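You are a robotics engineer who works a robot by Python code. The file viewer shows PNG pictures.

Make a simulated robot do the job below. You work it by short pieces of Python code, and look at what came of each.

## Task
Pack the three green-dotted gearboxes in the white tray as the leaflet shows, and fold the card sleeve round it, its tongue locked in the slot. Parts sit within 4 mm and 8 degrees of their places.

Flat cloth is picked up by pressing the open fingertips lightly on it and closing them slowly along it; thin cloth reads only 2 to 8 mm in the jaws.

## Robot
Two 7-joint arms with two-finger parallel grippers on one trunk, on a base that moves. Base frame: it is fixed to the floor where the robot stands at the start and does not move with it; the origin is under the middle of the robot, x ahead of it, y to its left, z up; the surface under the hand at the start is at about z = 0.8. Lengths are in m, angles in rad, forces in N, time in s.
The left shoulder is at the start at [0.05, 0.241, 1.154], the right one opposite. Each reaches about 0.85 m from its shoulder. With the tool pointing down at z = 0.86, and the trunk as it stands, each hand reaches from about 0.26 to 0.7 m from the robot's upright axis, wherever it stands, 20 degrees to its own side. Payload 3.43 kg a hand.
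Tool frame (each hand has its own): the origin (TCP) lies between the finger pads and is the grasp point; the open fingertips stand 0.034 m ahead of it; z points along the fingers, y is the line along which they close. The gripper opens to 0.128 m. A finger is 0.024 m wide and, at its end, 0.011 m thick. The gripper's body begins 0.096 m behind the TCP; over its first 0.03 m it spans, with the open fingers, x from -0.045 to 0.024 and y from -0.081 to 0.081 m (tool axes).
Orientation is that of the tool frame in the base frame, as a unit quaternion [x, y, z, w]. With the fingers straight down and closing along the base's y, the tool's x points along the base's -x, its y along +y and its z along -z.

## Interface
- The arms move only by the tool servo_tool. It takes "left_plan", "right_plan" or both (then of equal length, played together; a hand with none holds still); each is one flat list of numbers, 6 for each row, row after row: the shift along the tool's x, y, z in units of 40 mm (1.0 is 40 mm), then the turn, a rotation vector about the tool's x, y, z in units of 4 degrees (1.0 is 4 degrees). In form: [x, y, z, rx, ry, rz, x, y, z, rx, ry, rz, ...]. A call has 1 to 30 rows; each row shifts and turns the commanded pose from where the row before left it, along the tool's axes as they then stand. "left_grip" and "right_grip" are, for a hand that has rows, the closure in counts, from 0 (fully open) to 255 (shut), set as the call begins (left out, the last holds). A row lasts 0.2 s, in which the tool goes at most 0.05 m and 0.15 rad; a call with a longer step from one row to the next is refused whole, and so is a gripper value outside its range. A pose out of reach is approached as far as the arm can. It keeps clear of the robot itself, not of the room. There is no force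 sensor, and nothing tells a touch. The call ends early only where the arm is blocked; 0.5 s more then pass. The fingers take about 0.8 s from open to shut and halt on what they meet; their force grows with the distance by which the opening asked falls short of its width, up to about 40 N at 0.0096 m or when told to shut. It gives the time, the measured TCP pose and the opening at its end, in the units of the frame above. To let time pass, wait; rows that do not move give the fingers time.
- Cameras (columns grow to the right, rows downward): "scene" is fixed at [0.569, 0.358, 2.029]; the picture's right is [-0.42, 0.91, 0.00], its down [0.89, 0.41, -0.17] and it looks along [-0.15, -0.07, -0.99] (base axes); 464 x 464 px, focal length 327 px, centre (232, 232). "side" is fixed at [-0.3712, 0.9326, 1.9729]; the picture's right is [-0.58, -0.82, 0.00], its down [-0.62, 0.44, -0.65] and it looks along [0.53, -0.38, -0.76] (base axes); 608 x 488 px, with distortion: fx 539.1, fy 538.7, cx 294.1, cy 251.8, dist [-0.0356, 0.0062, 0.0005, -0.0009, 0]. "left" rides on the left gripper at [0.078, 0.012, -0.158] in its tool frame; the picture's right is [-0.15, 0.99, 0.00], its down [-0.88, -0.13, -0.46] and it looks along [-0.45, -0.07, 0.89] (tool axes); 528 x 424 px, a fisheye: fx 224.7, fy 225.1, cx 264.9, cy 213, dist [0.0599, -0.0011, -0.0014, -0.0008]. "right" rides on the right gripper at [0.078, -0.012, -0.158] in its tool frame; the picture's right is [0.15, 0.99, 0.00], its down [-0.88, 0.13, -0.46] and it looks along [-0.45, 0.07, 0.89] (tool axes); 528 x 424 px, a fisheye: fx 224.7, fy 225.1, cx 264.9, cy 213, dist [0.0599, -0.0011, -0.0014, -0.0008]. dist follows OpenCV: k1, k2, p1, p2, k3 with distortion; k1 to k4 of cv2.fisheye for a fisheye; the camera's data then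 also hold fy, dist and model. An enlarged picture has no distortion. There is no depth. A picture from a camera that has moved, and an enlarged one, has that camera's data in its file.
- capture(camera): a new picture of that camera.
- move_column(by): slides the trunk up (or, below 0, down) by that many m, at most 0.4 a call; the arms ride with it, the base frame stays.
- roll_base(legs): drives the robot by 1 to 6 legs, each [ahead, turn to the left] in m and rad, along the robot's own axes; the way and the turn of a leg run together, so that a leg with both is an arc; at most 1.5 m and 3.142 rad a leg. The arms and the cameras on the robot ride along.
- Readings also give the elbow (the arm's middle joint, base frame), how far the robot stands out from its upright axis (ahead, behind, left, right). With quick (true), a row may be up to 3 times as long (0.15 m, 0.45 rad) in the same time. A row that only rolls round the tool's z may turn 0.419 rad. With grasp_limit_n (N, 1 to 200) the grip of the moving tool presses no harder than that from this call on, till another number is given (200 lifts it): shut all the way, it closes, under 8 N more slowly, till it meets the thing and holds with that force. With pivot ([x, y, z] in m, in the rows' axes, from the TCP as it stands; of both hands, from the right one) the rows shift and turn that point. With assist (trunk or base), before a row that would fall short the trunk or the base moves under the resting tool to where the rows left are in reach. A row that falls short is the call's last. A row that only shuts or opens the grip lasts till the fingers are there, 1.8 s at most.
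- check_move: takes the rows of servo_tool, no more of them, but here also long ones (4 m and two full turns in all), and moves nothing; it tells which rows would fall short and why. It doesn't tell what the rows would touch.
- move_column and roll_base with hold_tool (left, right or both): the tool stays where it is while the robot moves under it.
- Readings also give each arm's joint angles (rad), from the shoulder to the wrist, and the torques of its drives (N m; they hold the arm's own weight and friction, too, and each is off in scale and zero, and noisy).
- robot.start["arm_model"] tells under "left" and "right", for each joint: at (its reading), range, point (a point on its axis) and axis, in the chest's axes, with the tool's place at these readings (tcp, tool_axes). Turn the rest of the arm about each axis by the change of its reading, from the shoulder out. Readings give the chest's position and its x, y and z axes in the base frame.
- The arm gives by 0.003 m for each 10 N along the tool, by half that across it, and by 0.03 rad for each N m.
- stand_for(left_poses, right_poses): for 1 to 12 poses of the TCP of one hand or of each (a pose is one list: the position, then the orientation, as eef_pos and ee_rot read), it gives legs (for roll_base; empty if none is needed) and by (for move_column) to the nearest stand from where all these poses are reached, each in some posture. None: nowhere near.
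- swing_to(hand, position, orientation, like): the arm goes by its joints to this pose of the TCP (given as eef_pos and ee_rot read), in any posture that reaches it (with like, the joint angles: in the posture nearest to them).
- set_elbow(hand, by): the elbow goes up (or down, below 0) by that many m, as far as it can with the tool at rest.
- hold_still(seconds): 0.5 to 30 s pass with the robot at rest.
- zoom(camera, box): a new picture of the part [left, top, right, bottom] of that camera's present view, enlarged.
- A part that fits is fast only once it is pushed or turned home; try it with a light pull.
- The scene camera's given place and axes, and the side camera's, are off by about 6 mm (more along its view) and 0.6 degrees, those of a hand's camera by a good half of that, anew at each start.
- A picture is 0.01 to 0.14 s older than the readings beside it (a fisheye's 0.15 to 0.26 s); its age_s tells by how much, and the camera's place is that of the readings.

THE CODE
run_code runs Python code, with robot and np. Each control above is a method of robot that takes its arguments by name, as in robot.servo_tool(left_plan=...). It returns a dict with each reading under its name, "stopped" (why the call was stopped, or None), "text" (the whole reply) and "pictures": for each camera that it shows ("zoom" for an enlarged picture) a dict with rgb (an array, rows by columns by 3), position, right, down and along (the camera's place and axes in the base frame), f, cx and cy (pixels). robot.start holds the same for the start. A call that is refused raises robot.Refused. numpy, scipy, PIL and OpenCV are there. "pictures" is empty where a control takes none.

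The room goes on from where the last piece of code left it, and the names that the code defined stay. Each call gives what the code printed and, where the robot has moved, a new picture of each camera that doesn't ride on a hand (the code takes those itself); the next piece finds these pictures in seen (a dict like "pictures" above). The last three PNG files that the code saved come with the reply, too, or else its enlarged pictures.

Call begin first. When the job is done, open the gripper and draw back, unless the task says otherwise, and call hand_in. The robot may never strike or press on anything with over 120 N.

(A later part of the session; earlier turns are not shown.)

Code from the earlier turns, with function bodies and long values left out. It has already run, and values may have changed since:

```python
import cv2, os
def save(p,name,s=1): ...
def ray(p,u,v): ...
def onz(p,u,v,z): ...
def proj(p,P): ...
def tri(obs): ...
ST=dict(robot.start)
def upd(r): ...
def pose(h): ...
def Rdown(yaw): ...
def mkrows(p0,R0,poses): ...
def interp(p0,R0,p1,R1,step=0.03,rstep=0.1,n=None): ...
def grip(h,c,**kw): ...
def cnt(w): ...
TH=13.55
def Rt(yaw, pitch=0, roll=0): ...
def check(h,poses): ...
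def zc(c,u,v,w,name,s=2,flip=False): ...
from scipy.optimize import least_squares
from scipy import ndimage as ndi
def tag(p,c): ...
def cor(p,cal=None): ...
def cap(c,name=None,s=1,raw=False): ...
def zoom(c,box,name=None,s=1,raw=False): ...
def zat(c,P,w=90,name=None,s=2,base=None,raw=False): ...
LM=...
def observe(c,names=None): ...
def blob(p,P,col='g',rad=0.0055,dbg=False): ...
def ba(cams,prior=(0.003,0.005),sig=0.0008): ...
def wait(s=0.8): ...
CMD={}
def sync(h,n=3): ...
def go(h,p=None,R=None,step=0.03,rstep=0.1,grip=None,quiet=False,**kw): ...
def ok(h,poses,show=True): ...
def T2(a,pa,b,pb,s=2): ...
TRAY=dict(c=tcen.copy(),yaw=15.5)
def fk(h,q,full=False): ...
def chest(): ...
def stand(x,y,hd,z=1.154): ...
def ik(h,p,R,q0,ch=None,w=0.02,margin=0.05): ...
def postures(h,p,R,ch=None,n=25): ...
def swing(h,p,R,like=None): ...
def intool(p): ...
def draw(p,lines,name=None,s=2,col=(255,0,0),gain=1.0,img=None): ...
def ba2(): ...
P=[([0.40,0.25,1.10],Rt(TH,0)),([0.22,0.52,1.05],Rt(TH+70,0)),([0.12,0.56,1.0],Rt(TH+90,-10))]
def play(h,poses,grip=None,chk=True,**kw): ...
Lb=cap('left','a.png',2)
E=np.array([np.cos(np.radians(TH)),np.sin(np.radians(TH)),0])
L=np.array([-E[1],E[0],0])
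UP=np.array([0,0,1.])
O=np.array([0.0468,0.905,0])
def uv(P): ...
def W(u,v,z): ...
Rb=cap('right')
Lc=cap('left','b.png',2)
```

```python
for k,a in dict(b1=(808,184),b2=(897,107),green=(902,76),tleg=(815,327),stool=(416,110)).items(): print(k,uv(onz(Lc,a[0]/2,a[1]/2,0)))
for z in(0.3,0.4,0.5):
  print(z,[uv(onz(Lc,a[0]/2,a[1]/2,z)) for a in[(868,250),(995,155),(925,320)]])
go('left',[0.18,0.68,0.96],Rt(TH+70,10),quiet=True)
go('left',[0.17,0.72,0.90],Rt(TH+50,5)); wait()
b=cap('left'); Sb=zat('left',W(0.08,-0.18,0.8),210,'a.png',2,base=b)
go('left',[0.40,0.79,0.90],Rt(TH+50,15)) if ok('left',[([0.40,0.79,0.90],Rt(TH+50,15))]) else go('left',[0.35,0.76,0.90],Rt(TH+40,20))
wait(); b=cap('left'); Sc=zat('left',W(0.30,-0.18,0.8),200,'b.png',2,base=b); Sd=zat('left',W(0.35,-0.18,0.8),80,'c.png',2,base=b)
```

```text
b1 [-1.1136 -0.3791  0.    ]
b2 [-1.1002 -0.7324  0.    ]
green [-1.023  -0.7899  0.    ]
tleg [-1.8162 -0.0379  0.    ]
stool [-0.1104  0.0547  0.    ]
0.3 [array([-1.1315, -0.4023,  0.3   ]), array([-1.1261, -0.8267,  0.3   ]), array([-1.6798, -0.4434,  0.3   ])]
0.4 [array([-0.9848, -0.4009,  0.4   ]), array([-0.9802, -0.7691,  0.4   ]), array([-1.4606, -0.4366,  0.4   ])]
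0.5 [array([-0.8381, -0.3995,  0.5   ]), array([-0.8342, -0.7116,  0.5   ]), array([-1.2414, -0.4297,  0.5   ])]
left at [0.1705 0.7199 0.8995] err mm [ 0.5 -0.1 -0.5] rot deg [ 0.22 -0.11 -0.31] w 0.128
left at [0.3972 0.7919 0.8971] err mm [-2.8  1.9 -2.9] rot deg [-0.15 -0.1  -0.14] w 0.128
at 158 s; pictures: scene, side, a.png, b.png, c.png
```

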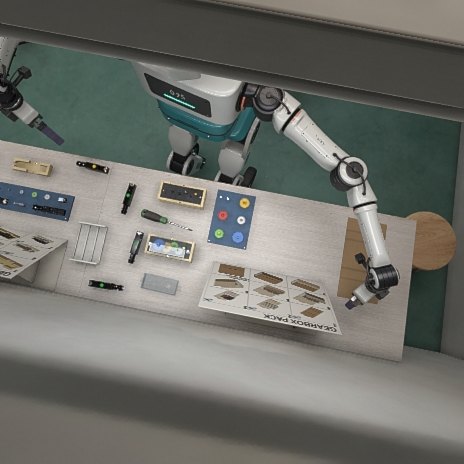

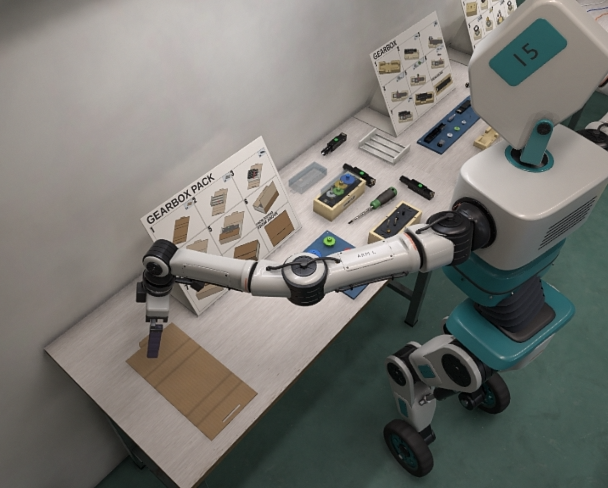

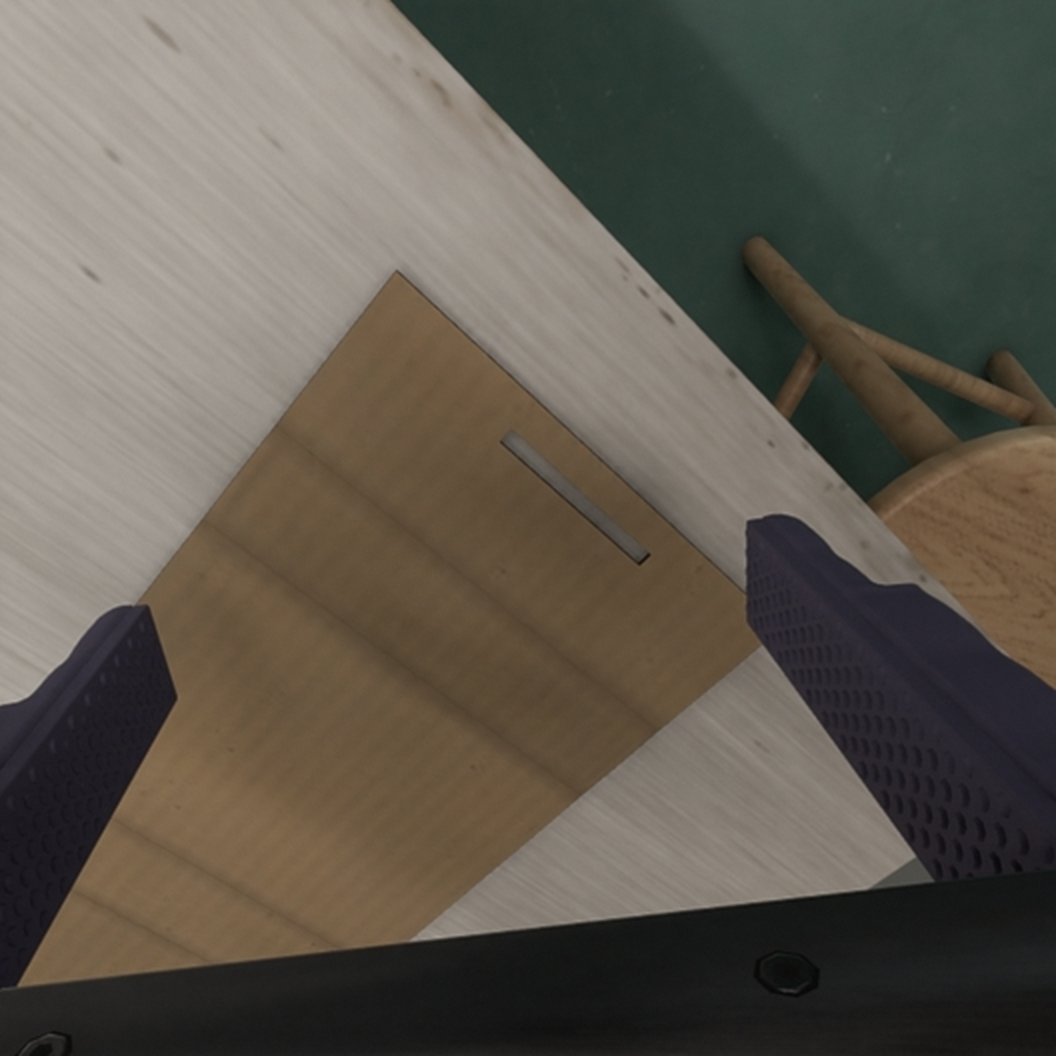

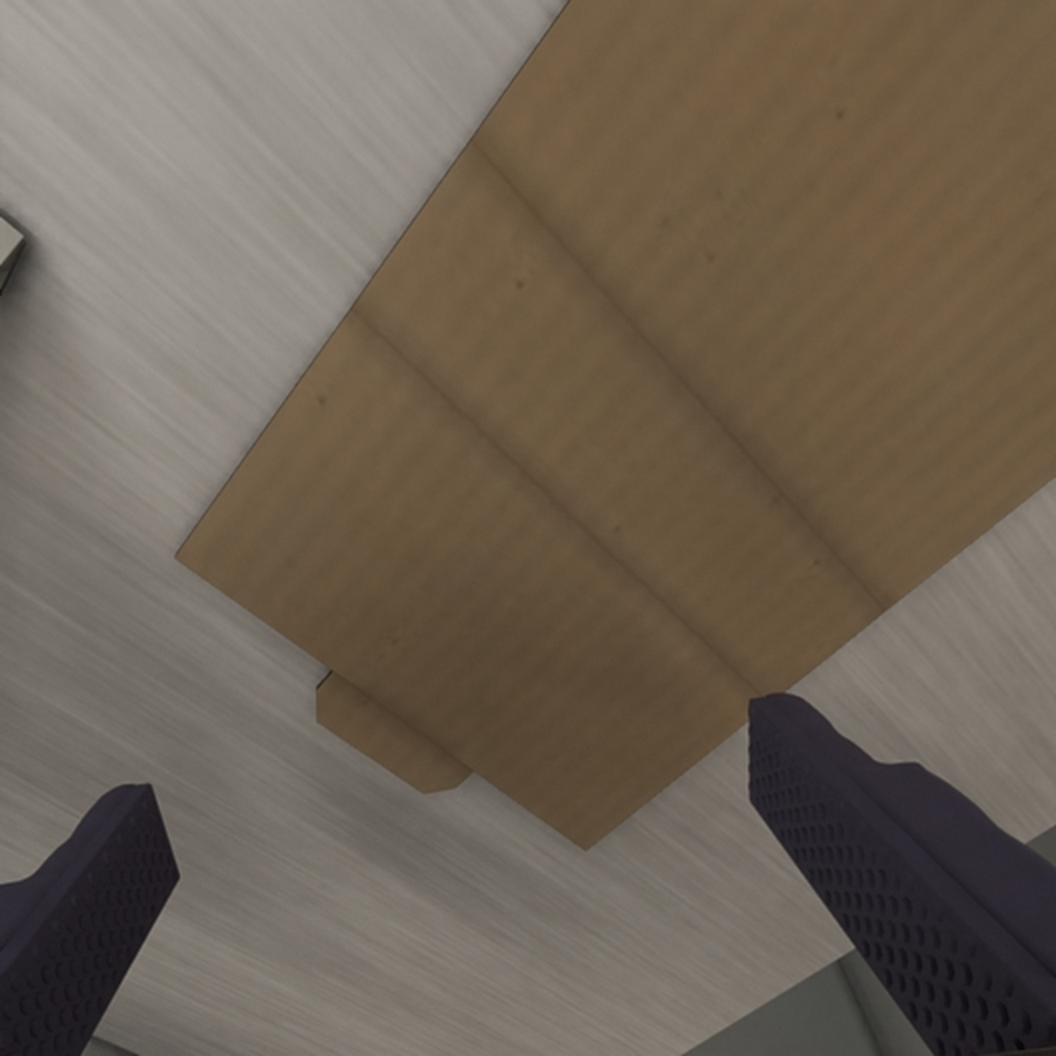

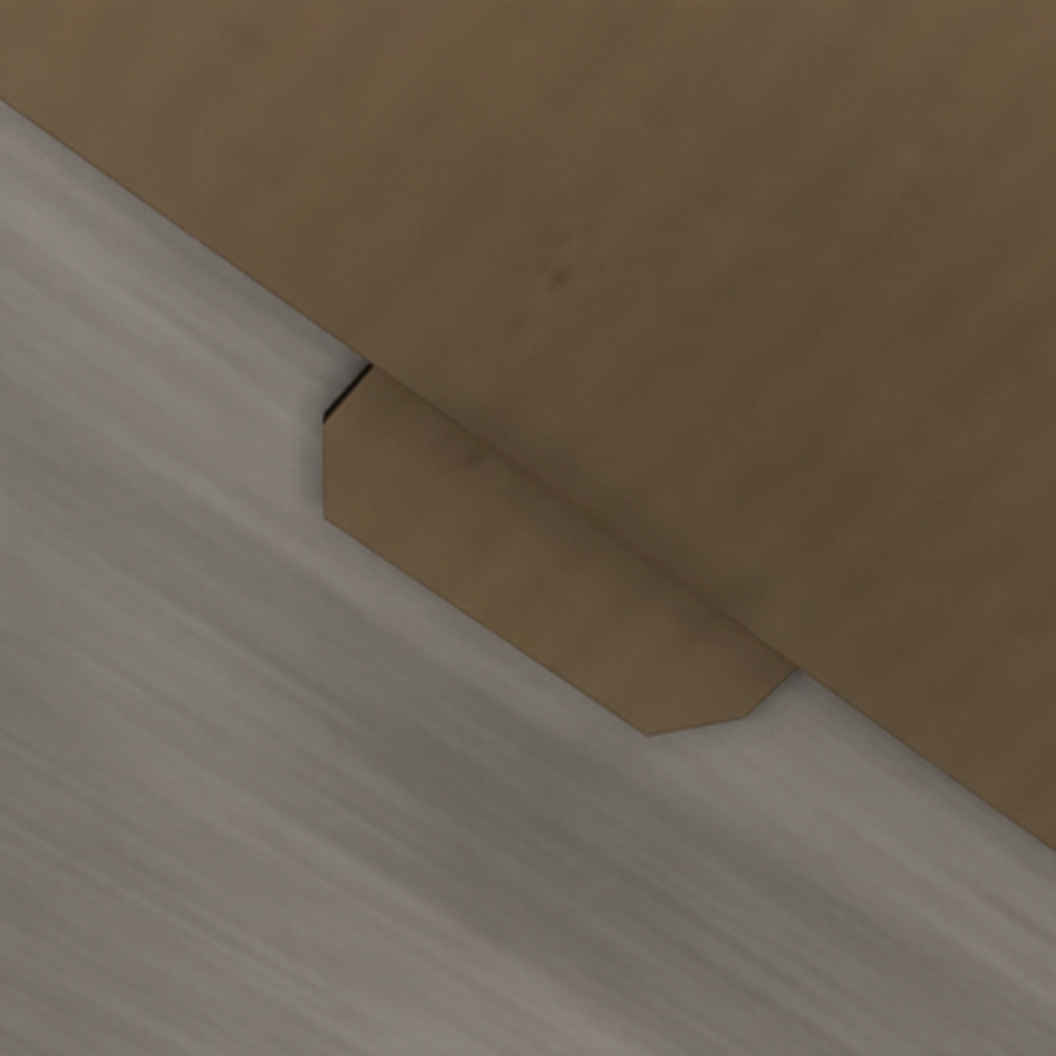

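```python
go('left',[0.27,0.74,0.92],Rt(TH+50,0))
zc_=0.8012
for nm,p,d in(('Sb',Sb,dict(c1=(397,271),s1=(511,431),s2=(500,441),s3=(642,566),s4=(651,555),h2a=(279,424),h2b=(660,729),h1a=(204,520),h1b=(581,796),h3=(115,821),h4=(78,892),e1=(390,0),e2=(870,510),e3=(630,252))),
              ('Sc',Sc,dict(c4=(175,556),c3=(587,851),h4a=(352,308),h4b=(762,695),h3a=(472,141),h3b=(886,610),leaf=(24,236))),
              ('Sd',Sd,dict(t1=(373,366),t2=(323,424),t3=(324,518),t4=(649,736),t5=(745,718),t6=(799,669)))):
    for k,a in d.items(): print(nm,k,uv(onz(p,a[0]/2,a[1]/2,zc_)))
```

```text
left at [0.2701 0.741  0.9211] err mm [0.1 1.  1.1] rot deg [ 0.35  0.08 -0.11] w 0.128
Sb c1 [ 0.0402 -0.2549  0.8012]
Sb s1 [ 0.0501 -0.207   0.8012]
Sb s2 [ 0.054  -0.2074  0.8012]
Sb s3 [ 0.0534 -0.1516  0.8012]
Sb s4 [ 0.0494 -0.1522  0.8012]
Sb h2a [ 0.0894 -0.2543  0.8012]
Sb h2b [ 0.0881 -0.1048  0.8012]
Sb h1a [ 0.1249 -0.2541  0.8012]
Sb h1b [ 0.1238 -0.1044  0.8012]
Sb h3 [ 0.2351 -0.2162  0.8012]
Sb h4 [ 0.2721 -0.2091  0.8012]
Sb e1 [ 0.0003 -0.2902  0.8012]
Sb e2 [-0.0004 -0.1161  0.8012]
Sb e3 [-0.0004 -0.2154  0.8012]
Sc c4 [ 0.3439 -0.2533  0.8012]
Sc c3 [ 0.3426 -0.1026  0.8012]
Sc h4a [ 0.272  -0.2538  0.8012]
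Sc h4b [ 0.2704 -0.1076  0.8012]
Sc h3a [ 0.2342 -0.2539  0.8012]
Sc h3b [ 0.2328 -0.104   0.8012]
Sc leaf [ 0.3058 -0.3108  0.8012]
Sd t1 [ 0.344  -0.2043  0.8012]
Sd t2 [ 0.3518 -0.2041  0.8012]
Sd t3 [ 0.3599 -0.1979  0.8012]
Sd t4 [ 0.3594 -0.1577  0.8012]
Sd t5 [ 0.3514 -0.1518  0.8012]
Sd t6 [ 0.3434 -0.1518  0.8012]
at 159 s; pictures: scene, side
```

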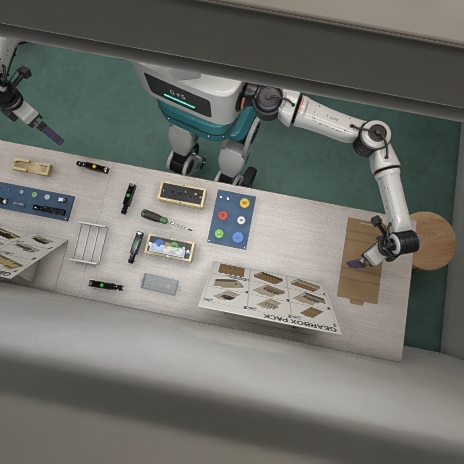

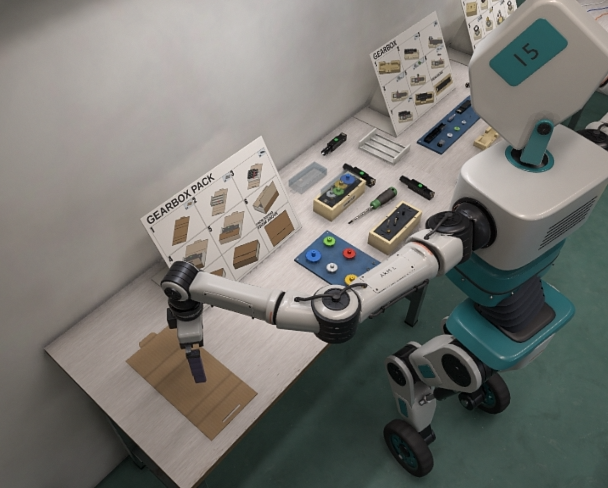

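```python
Ds=seen['side']
for k,a in dict(rl=(522,369),rr=(575,310),fl=(447,322)).items():
    print(k,[onz(Ds,*a,z) for z in(0.6,0.7,0.8)])
def stand_uv(u,v,hd,z=1.154):
    P=W(u,v,0); return stand(P[0],P[1],TH+hd,z)
def best(h,p,R,ch,n=14):
    o=postures(h,p,R,ch,n)
    return o
targets=dict(tray=(TRAY['c']*[1,1,0]+[0,0,.84],15.5),g1=(LM['g1']*[1,1,0]+[0,0,.85],10),g2=(LM['g2']*[1,1,0]+[0,0,.85],15),g3=(LM['g3']*[1,1,0]+[0,0,.85],105),pl=(W(0.05,-0.40,.85),TH))
print({k:uv(v[0]) for k,v in targets.items()})
ch=stand_uv(-0.31,-0.85,60)
q0=np.array([1.75,0.6,-1.3,1.6,-1.3,1.6,-1.5])
for k,(p,yw) in targets.items():
    for dy in(0,180):
      for dz in(0,0.1):
        q00=q0.copy(); q00[6]=0
        q,e=ik('right',p+[0,0,dz],Rt(yw+dy),q00,ch); print(k,dy,dz,np.round(q,2),round(e,4))
```

```text
rl [array([-0.1368, -0.0294,  0.6   ]), array([-0.1539,  0.0407,  0.7   ]), array([-0.171 ,  0.1107,  0.8   ])]
rr [array([-0.0994, -0.3291,  0.6   ]), array([-0.1192, -0.2372,  0.7   ]), array([-0.139 , -0.1453,  0.8   ])]
fl [array([0.1018, 0.0304, 0.6   ]), array([0.0674, 0.0961, 0.7   ]), array([0.0329, 0.1618, 0.8   ])]
{'tray': array([ 0.3357, -1.1957,  0.84  ]), 'g1': array([ 0.1295, -1.0954,  0.85  ]), 'g2': array([ 0.3045, -1.0223,  0.85  ]), 'g3': array([ 0.4764, -1.1057,  0.85  ]), 'pl': array([ 0.05, -0.4 ,  0.85])}
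tray 0 0 [ 1.57  2.29 -1.82  1.43 -1.57  1.31 -2.95] 0.0571
tray 0 0.1 [ 1.52  2.33 -1.51  1.46 -1.57  1.6  -2.95] 0.0602
tray 180 0 [ 1.54  2.28 -1.83  1.37 -1.5   1.3   0.09] 0.0
tray 180 0.1 [ 1.58  2.31 -1.5   1.4  -1.59  1.65  0.1 ] 0.0
g1 0 0 [ 0.38  2.52 -1.83  2.34 -1.11  0.24 -2.72] 0.0
g1 0 0.1 [ 1.68  2.52 -1.47  2.26 -1.52  1.96 -2.28] 0.2925
g1 180 0 [ 0.38  2.52 -1.83  2.34 -1.11  0.24  0.42] 0.0
g1 180 0.1 [ 1.68  2.52 -1.47  2.27 -1.52  1.96  0.86] 0.2923
g2 0 0 [ 1.46  2.17 -1.75  1.85 -1.59  1.29 -2.44] 0.0
g2 0 0.1 [ 1.62  2.2  -1.48  1.87 -1.56  1.7  -2.45] 0.0
g2 180 0 [ 1.48  2.18 -1.75  1.85 -1.59  1.3   0.7 ] 0.0
g2 180 0.1 [ 1.6   2.2  -1.48  1.87 -1.55  1.69  0.69] 0.0
g3 0 0 [-0.94  1.96 -0.9   0.72 -2.81 -1.1  -2.03] 0.0
g3 0 0.1 [-0.65  2.09 -1.19  0.76 -2.81 -1.26 -2.03] 0.0
g3 180 0 [ 1.46  1.69 -1.84  0.72 -1.27  1.33 -1.55] 0.0
g3 180 0.1 [ 1.54  1.73 -1.4   0.76 -1.67  1.67 -1.52] 0.0
pl 0 0 [ 1.48  0.23 -1.64  1.06 -1.61  1.45 -1.26] 0.0
pl 0 0.1 [ 1.63  0.24 -1.56  1.09 -1.54  1.62 -1.25] 0.0
pl 180 0 [ 1.46  0.23 -1.6   1.06 -1.64  1.47  1.88] 0.0
pl 180 0.1 [ 1.64  0.24 -1.59  1.08 -1.5   1.6   1.89] 0.0
at 159 s; pictures: none, as the robot has not moved
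```

```python
TIP=0.034; ZC=0.8012
path=[(W(0.179,-0.179,0.87),Rt(TH)),(W(0.179,-0.179,ZC+TIP),Rt(TH)),(W(0.16,-0.21,ZC+TIP),Rt(TH+90)),(W(0.05,-0.40,ZC+TIP),Rt(TH+90))]
print(ok('left',path))
go('left',W(0.179,-0.179,0.87),Rt(TH),grip=cnt(0.09))
go('left',W(0.179,-0.179,ZC+TIP+0.006),step=0.01)
def tq(h): return np.array(ST[h+'_joint torques'])
for dz in(0.003,0.001,-0.001,-0.0025):
    go('left',W(0.179,-0.179,ZC+TIP+dz),step=0.002); wait(0.5); c=cap('left',raw=True); print(dz,tq('left'),c['position'][2]-CMD['left'][0][2])
A0=cap('left','a.png',1.5)
go('left',W(0.165,-0.19,ZC+TIP-0.0025),step=0.004); wait()
A1=cap('left','b.png',1.5)
```

```text
left hand would fall short: row 1, 2, 3 (row 1: joint 7 at its end (1 is at the shoulder); short by 0.039 m and 0.559 rad; another posture of the arm reaches the last pose; with assist the robot looks for a place from which the rows are in reach)
False
left hand would fall short: row 4, 5, 6, 7, 8, 9 (row 4: joint 7 at its end (1 is at the shoulder); short by 0.005 m and 0.07 rad; another posture of the arm reaches the last pose; with assist the robot looks for a place from which the rows are in reach)
Traceback (most recent call last):
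  File "code31", line 5, in <module>
    go('left',W(0.179,-0.179,0.87),Rt(TH),grip=cnt(0.09))
    ~~^^^^^^^^^^^^^^^^^^^^^^^^^^^^^^^^^^^^^^^^^^^^^^^^^^^
  File "code15", line 23, in go
    r=play(h,interp(p0,R0,p,R,step,rstep),grip,**kw)
  File "code26", line 9, in play
    if 'every row' not in t: print(t); raise RuntimeError('would fall short')
                                       ^^^^^^^^^^^^^^^^^^^^^^^^^^^^^^^^^^^^^^
RuntimeError: would fall short
at 159 s; pictures: scene, side
```

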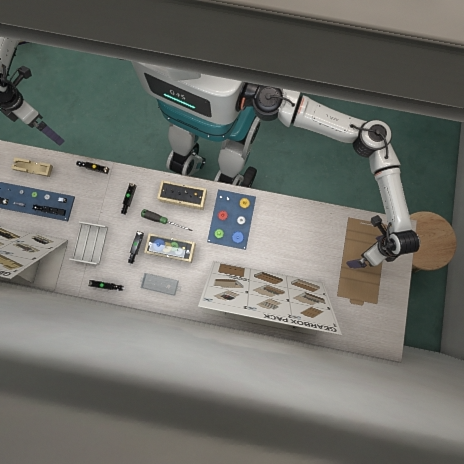

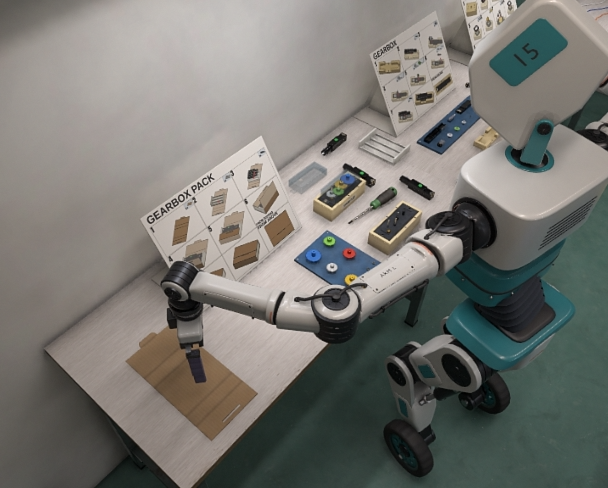

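```python
path=[(W(0.179,-0.179,0.87),Rt(TH+90)),(W(0.179,-0.179,ZC+TIP),Rt(TH+90)),(W(0.16,-0.21,ZC+TIP),Rt(TH+180)),(W(0.05,-0.40,ZC+TIP),Rt(TH+180))]
assert ok('left',path)
go('left',W(0.179,-0.179,0.87),Rt(TH+90),grip=cnt(0.078))
go('left',W(0.179,-0.179,ZC+TIP+0.006),step=0.01)
def tq(h): return np.array(ST[h+'_joint torques'])
for dz in(0.003,0.001,-0.001,-0.0025):
    go('left',W(0.179,-0.179,ZC+TIP+dz),step=0.002); wait(0.5); c=cap('left',raw=True); print(dz,tq('left'),c['position'][2]-CMD['left'][0][2])
A0=cap('left','a.png',1.5)
go('left',W(0.165,-0.19,ZC+TIP-0.0025),step=0.004); wait()
A1=cap('left','b.png',1.5)
```

```text
left at [0.2633 0.7739 0.8692] err mm [ 0.5  1.  -0.8] rot deg [0.14 0.18 0.01] w 0.0781
left at [0.2629 0.773  0.841 ] err mm [ 0.1  0.1 -0.2] rot deg [-0.02  0.16 -0.15] w 0.0781
left at [0.2626 0.7731 0.8381] err mm [-0.2  0.2 -0.1] rot deg [-0.02  0.16 -0.15] w 0.0781
0.003 [ 3.75 11.    5.74 -0.68  0.08  0.   -0.01] 0.15859999999999996
left at [0.2637 0.7732 0.8365] err mm [0.9 0.3 0.3] rot deg [-0.02  0.16 -0.15] w 0.0781
0.001 [ 3.6  10.84  5.52 -0.8   0.12 -0.08  0.01] 0.1581999999999999
left at [0.2636 0.7732 0.8364] err mm [0.8 0.3 2.2] rot deg [ 0.07  0.09 -0.15] w 0.078
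-0.001 [ 3.18  9.65  4.33 -0.59  0.07  0.06  0.01] 0.1600999999999999
left at [0.2636 0.7732 0.8363] err mm [0.8 0.3 3.6] rot deg [ 0.07  0.09 -0.15] w 0.078
-0.0025 [ 2.63  8.99  4.1  -0.16  0.12  0.07  0.03] 0.16149999999999987
left at [0.2528 0.7596 0.8372] err mm [1.1 0.7 4.5] rot deg [ 0.16  0.02 -0.15] w 0.078
at 168 s; pictures: scene, side, a.png, b.png
```

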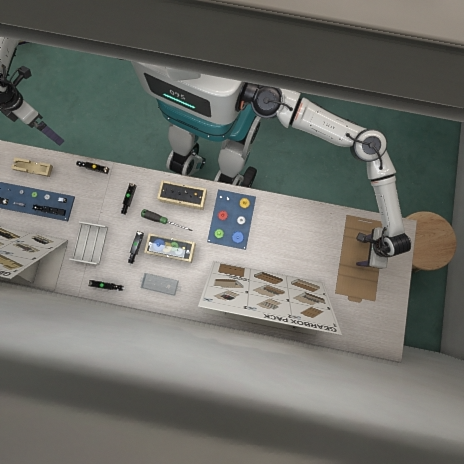

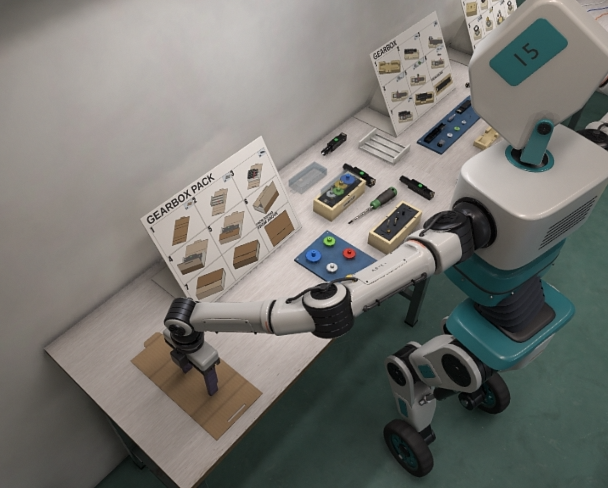

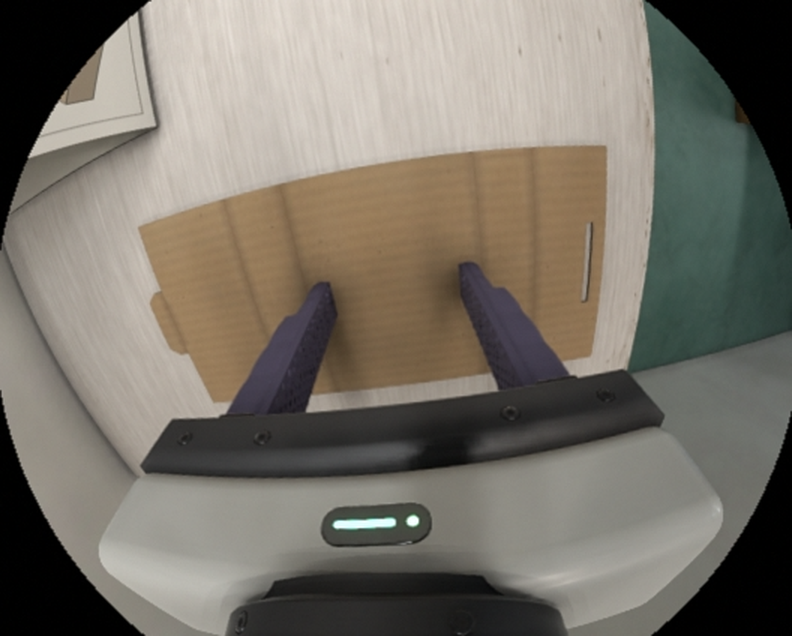

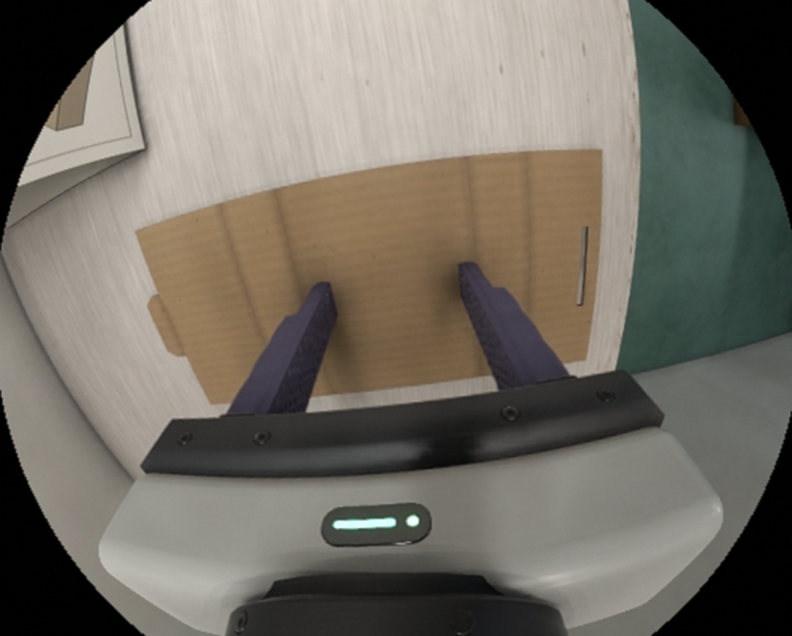

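```python
ZC=0.8022
zp=ZC+TIP-0.005
go('left',W(0.165,-0.19,zp),step=0.002)
go('left',W(0.16,-0.21,zp),Rt(TH+135),step=0.004,rstep=0.04); wait(0.5); cap('left','a.png',1.5)
go('left',W(0.15,-0.25,zp),Rt(TH+180),step=0.004,rstep=0.04); wait(); A2=cap('left','b.png',1.5)
```

```text
left at [0.2527 0.7595 0.8372] err mm [1.  0.6 6. ] rot deg [ 0.16  0.02 -0.15] w 0.078
left at [0.2506 0.7378 0.8359] err mm [-0.9 -0.5  4.7] rot deg [ 0.06  0.22 -0.71] w 0.0781
left at [0.2496 0.698  0.8362] err mm [-1.6  0.9  5. ] rot deg [-0.   -0.   -0.69] w 0.0778
at 178 s; pictures: scene, side, a.png, b.png
```

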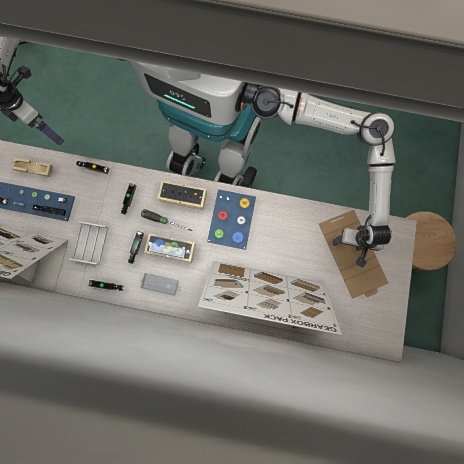

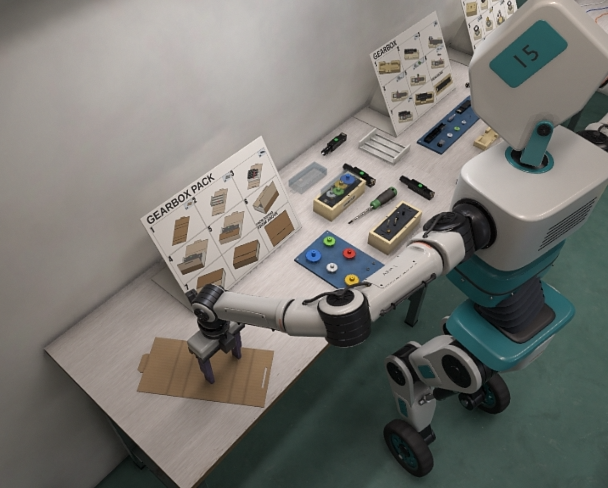

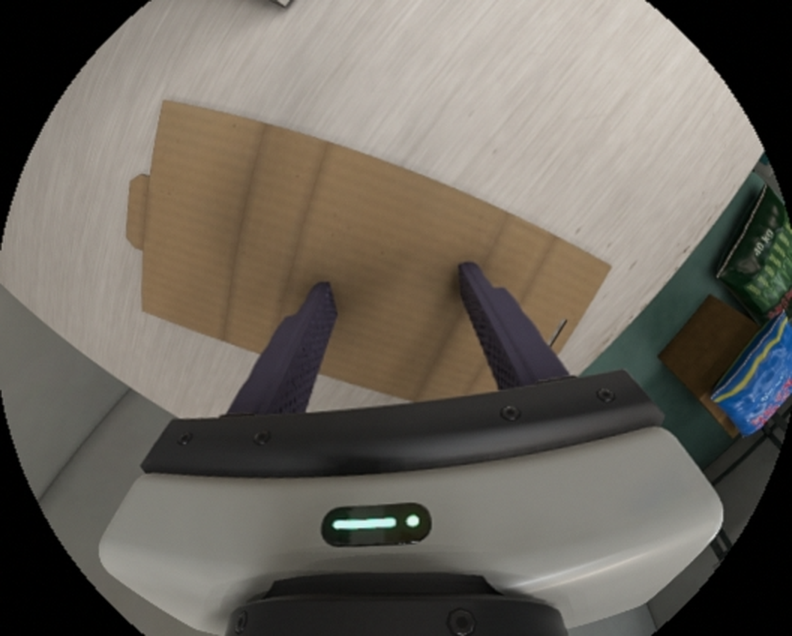

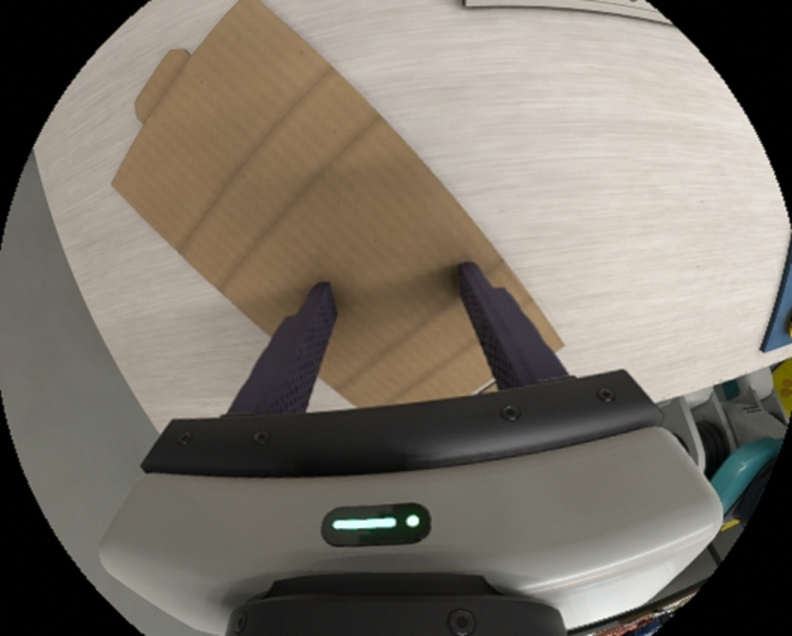

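```python
# sleeve frame: origin base-panel centre, a toward the tongue, b = z x a
SL=dict(end=-0.1393,h2=-0.0905,h1=-0.0548,h3=0.0548,h4=0.0918,h5=0.1642,tip=0.1803)
OUT=np.array([[SL['end'],-.075],[SL['h5'],-.075],[SL['h5'],-.0262],[SL['h5']+.008,-.0262],[SL['tip'],-.020],[SL['tip'],.020],[SL['h5']+.008,.0262],[SL['h5'],.0262],[SL['h5'],.075],[SL['end'],.075],[SL['end'],-.075]])
def rays(p,UV):
    f=p['f']; fy=p.get('fy',f); dist=p.get('dist',None); K=np.array([[f,0,p['cx']],[0,fy,p['cy']],[0,0,1.]]); pt=np.array(UV,float).reshape(-1,1,2)
    if dist is None: xy=(pt[:,0]-[p['cx'],p['cy']])/[f,fy]
    elif len(dist)==4: xy=cv2.fisheye.undistortPoints(pt,K,np.array(dist,float))[:,0]
    else: xy=cv2.undistortPoints(pt,K,np.array(dist,float))[:,0]
    return xy[:,:1]*np.array(p['right'])+xy[:,1:]*np.array(p['down'])+np.array(p['along'])
def onzs(p,UV,z):
    d=rays(p,UV); o=np.array(p['position']); return o+d*((z-o[2])/d[:,2:3])
def S2W(sp,a,b,z):
    u,v,y=sp; y=np.radians(y); return W(u+a*np.cos(y)-b*np.sin(y),v+a*np.sin(y)+b*np.cos(y),z)
def segd(P,poly):
    D=[]
    for A,B in zip(poly[:-1],poly[1:]):
        t=np.clip((P-A)@(B-A)/((B-A)@(B-A)),0,1); D.append(np.linalg.norm(P-A-t[:,None]*(B-A),axis=1))
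    return np.min(D,0)
def cardedge(p):
    im=p['rgb'].astype(float); im=ndi.gaussian_filter(im,(0.6,0.6,0)); r,g,b=im[...,0],im[...,1],im[...,2]
    m=((r-b)/(r+b+20)>0.135)&(r>g)&(r>55)
    m=ndi.binary_opening(m,iterations=2)
    fing=ndi.binary_dilation((b>=g-1)&(r<110)&(b<130)&(r>=g-4),iterations=4)
    ys,xs=np.nonzero(m&~ndi.binary_erosion(m,border_value=1)&~fing)
    gy,gx=np.gradient(ndi.gaussian_filter(m.astype(float),1.5)); n=np.stack([gx[ys,xs],gy[ys,xs]],1); n/=np.linalg.norm(n,axis=1,keepdims=True)+1e-9
    return np.stack([xs+0.5,ys+0.5],1)-0.5*n
def fitsleeve(ps,sp0,name=None,z=None,gate=(0.03,0.01,0.004)):
    z=ZC-0.0005 if z is None else z
    P=np.concatenate([onzs(p,cardedge(p),z) for p in ps]); Q=np.stack([(P-O)@E,(P-O)@L],1); sp=np.array(sp0,float)
    def loc(sp,Q):
        y=np.radians(sp[2]); d=Q-sp[:2]; return np.stack([d[:,0]*np.cos(y)+d[:,1]*np.sin(y),-d[:,0]*np.sin(y)+d[:,1]*np.cos(y)],1)
    for g in gate:
        k=segd(loc(sp,Q),OUT)<g
        sp=least_squares(lambda s:segd(loc(s,Q[k]),OUT)*1e3,sp,loss='cauchy',f_scale=g*300,x_scale=[1e-3,1e-3,0.3]).x
    print('sleeve',sp,'n',k.sum(),'rms',np.sqrt(np.mean(segd(loc(sp,Q[k]),OUT)**2))*1e3)
    if name: draw(ps[0],[[S2W(sp,a,b,z) for a,b in OUT]]+[[S2W(sp,SL[h],-.075,z),S2W(sp,SL[h],.075,z)] for h in('h1','h2','h3','h4')],name,s=2)
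    return sp
go('left',W(0.15,-0.25,0.90),step=0.02,grip=0)
go('left',W(0.13,-0.23,0.92),Rt(TH+140)); wait()
SP=fitsleeve([cap('left')],[0.16,-0.22,36],'a.png')
```

```text
left at [0.2521 0.6982 0.9007] err mm [0.9 1.1 0.7] rot deg [ 0.21  0.14 -0.11] w 0.1281
left at [0.2268 0.7124 0.9197] err mm [-0.3  0.5 -0.3] rot deg [ 0.03  0.11 -0.15] w 0.1281
sleeve [ 0.1641 -0.2242 33.6509] n 591 rms 0.5820333468139551
at 182 s; pictures: scene, side, a.png
```

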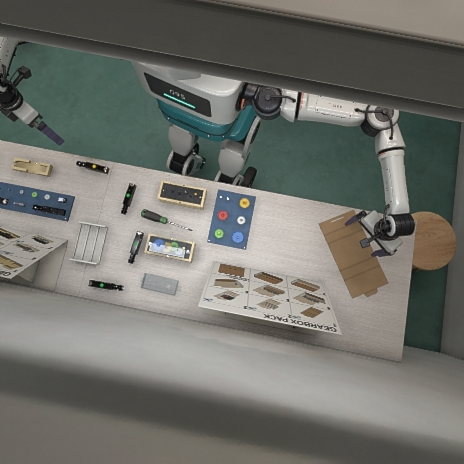

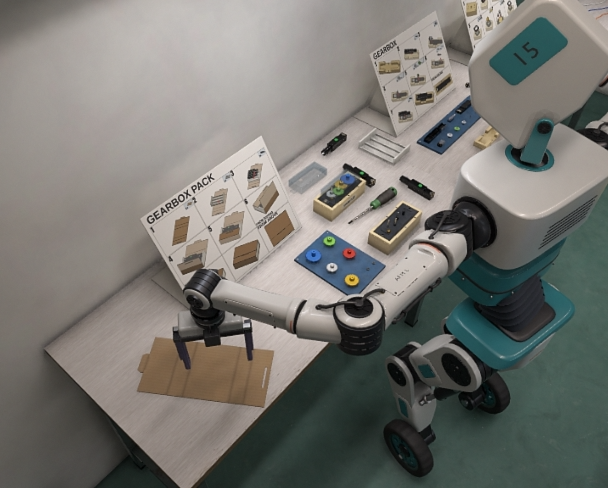

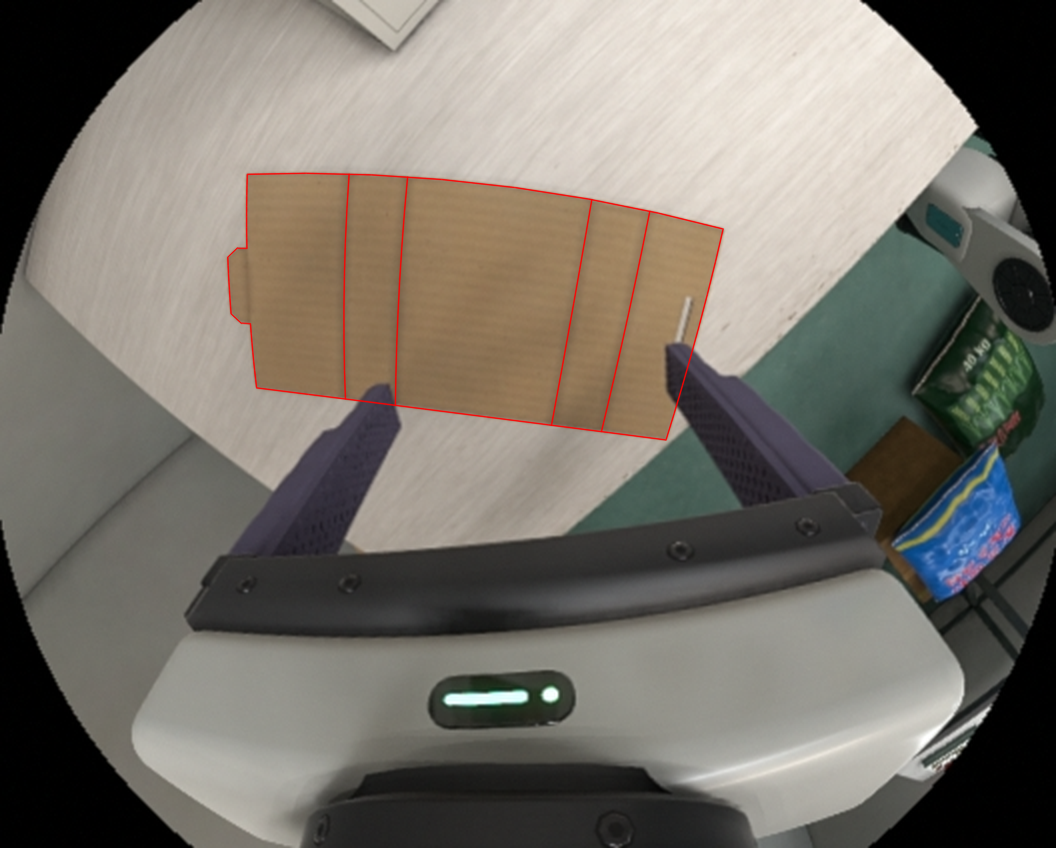

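```python
def drag(h,sp,tgt,off=90,a=0.0,b=0.0,press=0.005,step=0.004,rstep=0.03):
    go(h,S2W(sp,a,b,ZC+TIP+0.02),Rt(TH+sp[2]+off),quiet=True)
    go(h,S2W(sp,a,b,ZC+TIP+0.003),step=0.008,quiet=True)
    go(h,S2W(sp,a,b,ZC+TIP-press),step=0.003,quiet=True)
    go(h,S2W(tgt,a,b,ZC+TIP-press),Rt(TH+tgt[2]+off),step=step,rstep=rstep); wait(0.5)
    go(h,S2W(tgt,a,b,ZC+TIP+0.01),step=0.005,quiet=True)
    go(h,S2W(tgt,a,b,0.93),quiet=True); wait()
drag('left',SP,[0.14,-0.26,90])
SP=fitsleeve([cap('left')],[0.145,-0.255,80],'a.png',gate=(0.05,0.02,0.008,0.004))
```

```text
left at [0.2452 0.6863 0.8367] err mm [1.4 1.3 5.5] rot deg [ 0.01 -0.11 -1.15] w 0.1281
sleeve [ 0.1507 -0.2477 62.5183] n 564 rms 0.6479189984542298
at 196 s; pictures: scene, side, a.png
```

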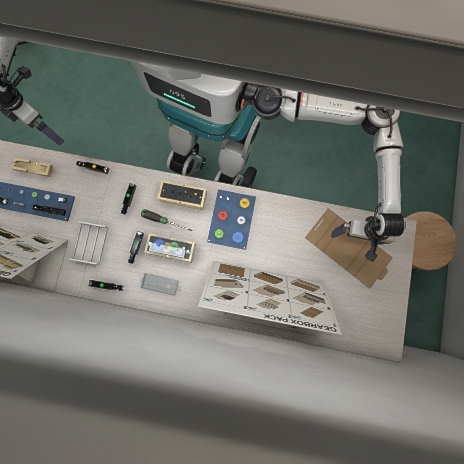

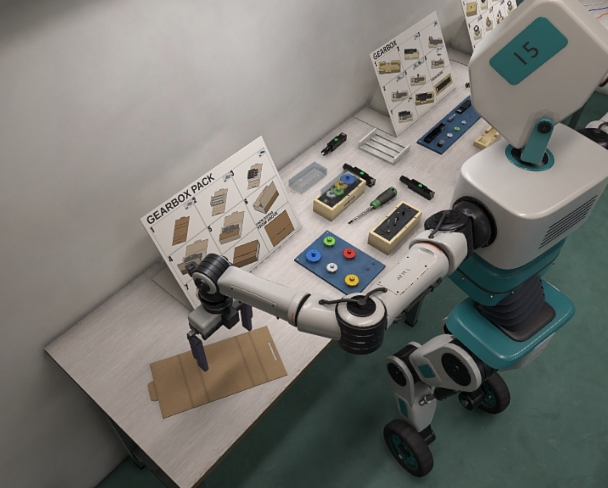

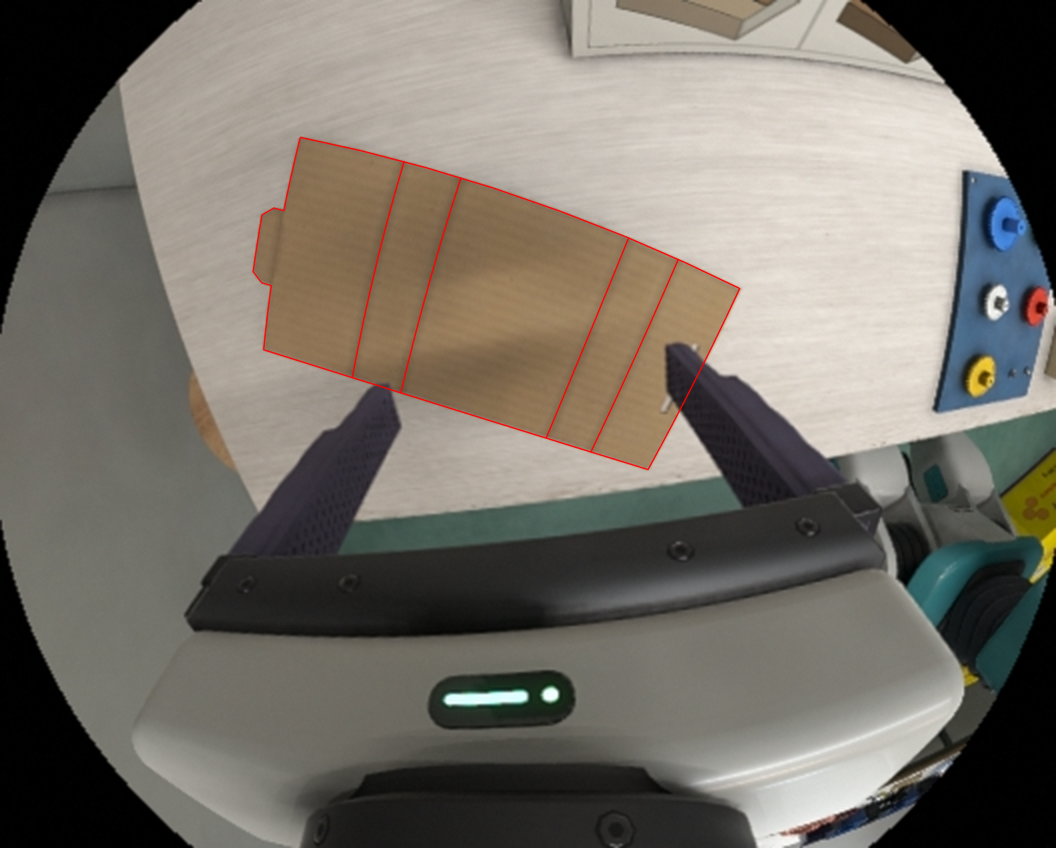

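```python
def drag2(h,sp,goal,gain=(1.4,1.9),maxd=0.07,maxr=50,off=90):
    d=(np.array(goal[:2])-sp[:2])*gain[0]; n=np.linalg.norm(d); d*=min(1,maxd/max(n,1e-9))
    dr=np.clip((goal[2]-sp[2])*gain[1],-maxr,maxr)
    # start half of the expected slip behind the centre
    s0=np.array([sp[0]-d[0]*0.15,sp[1]-d[1]*0.15,sp[2]-dr*0.25]); t=s0+[d[0],d[1],dr]
    drag(h,s0,t,off=off)
    g=sp+[d[0]/gain[0],d[1]/gain[0],dr/gain[1]]
    sp2=fitsleeve([cap(h)],g,'a.png',gate=(0.05,0.02,0.008,0.004)); print('moved',sp2-sp,'hand',d,dr); return sp2
SP=drag2('left',SP,[0.125,-0.29,90])
SP=drag2('left',SP,[0.11,-0.36,90])
```

```text
left at [0.2333 0.6436 0.836 ] err mm [-0.1  0.2  4.8] rot deg [ 0.32 -0.4  -0.25] w 0.1277
sleeve [ 0.1303 -0.2887 92.3486] n 562 rms 0.9645608289433628
moved [-0.0204 -0.041  29.8303] hand [-0.036  -0.0592] 50.0
left at [0.2399 0.5969 0.835 ] err mm [1.2 1.5 3.8] rot deg [ 0.14 -0.22  0.53] w 0.1277
sleeve [ 0.1193 -0.3358 89.6027] n 534 rms 0.8501722772060935
moved [-0.011  -0.0471 -2.7459] hand [-0.0192 -0.0673] -4.462305084164953
at 219 s; pictures: scene, side, a.png
```

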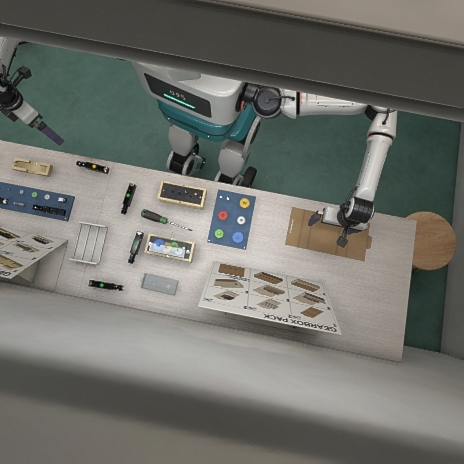

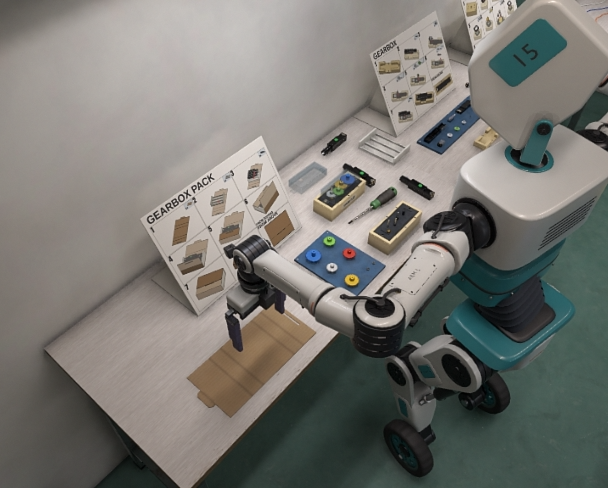

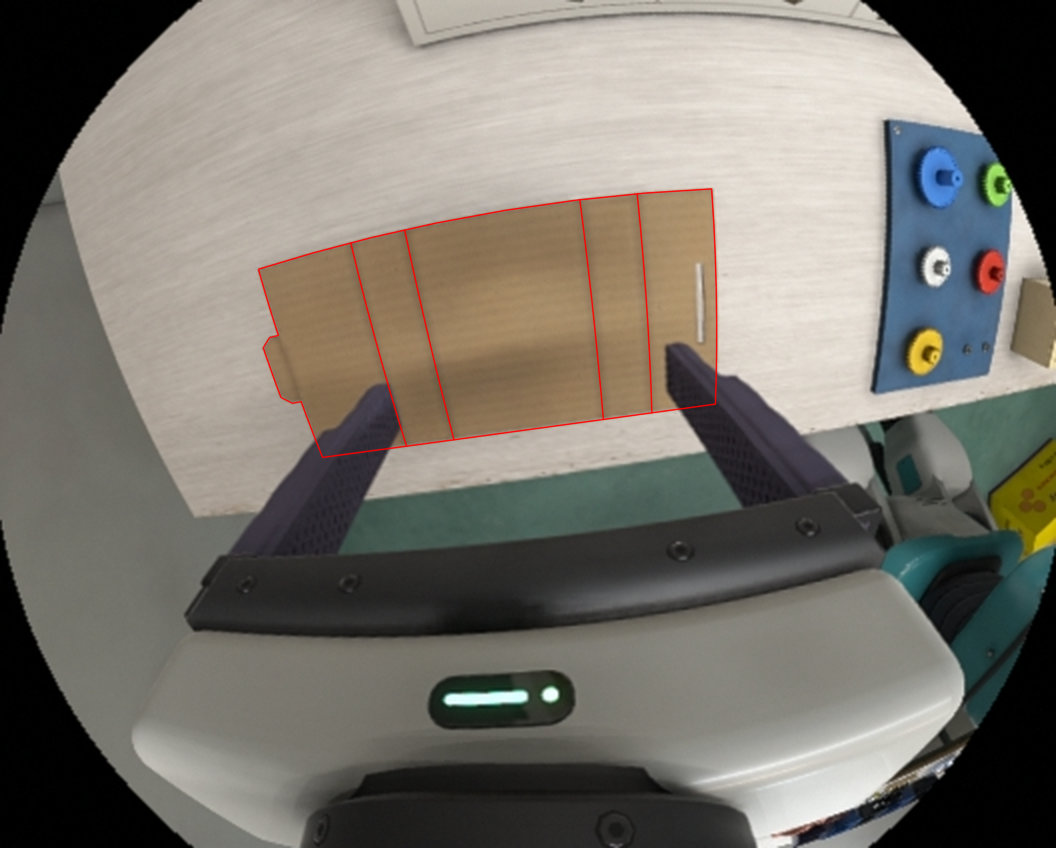

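```python
SP=drag2('left',SP,[0.085,-0.39,90],gain=(1.45,1.7))
SP=drag2('left',SP,[0.052,-0.40,90],gain=(1.5,1.7))
```

```text
left at [0.2225 0.5519 0.8359] err mm [0.2 1.7 4.7] rot deg [ 0.14 -0.21  0.24] w 0.1277
sleeve [ 0.0919 -0.3784 90.7459] n 535 rms 1.019800609998808
moved [-0.0274 -0.0426  1.1432] hand [-0.0375 -0.0591] 0.6753566794556747
left at [0.1855 0.5229 0.8366] err mm [3.7 2.9 5.4] rot deg [ 0.31 -0.66  0.21] w 0.1279
sleeve [ 0.0457 -0.4035 90.1987] n 538 rms 0.7575795107036418
moved [-0.0462 -0.0251 -0.5472] hand [-0.0599 -0.0324] -1.2681008943715255
at 240 s; pictures: scene, side, a.png
```

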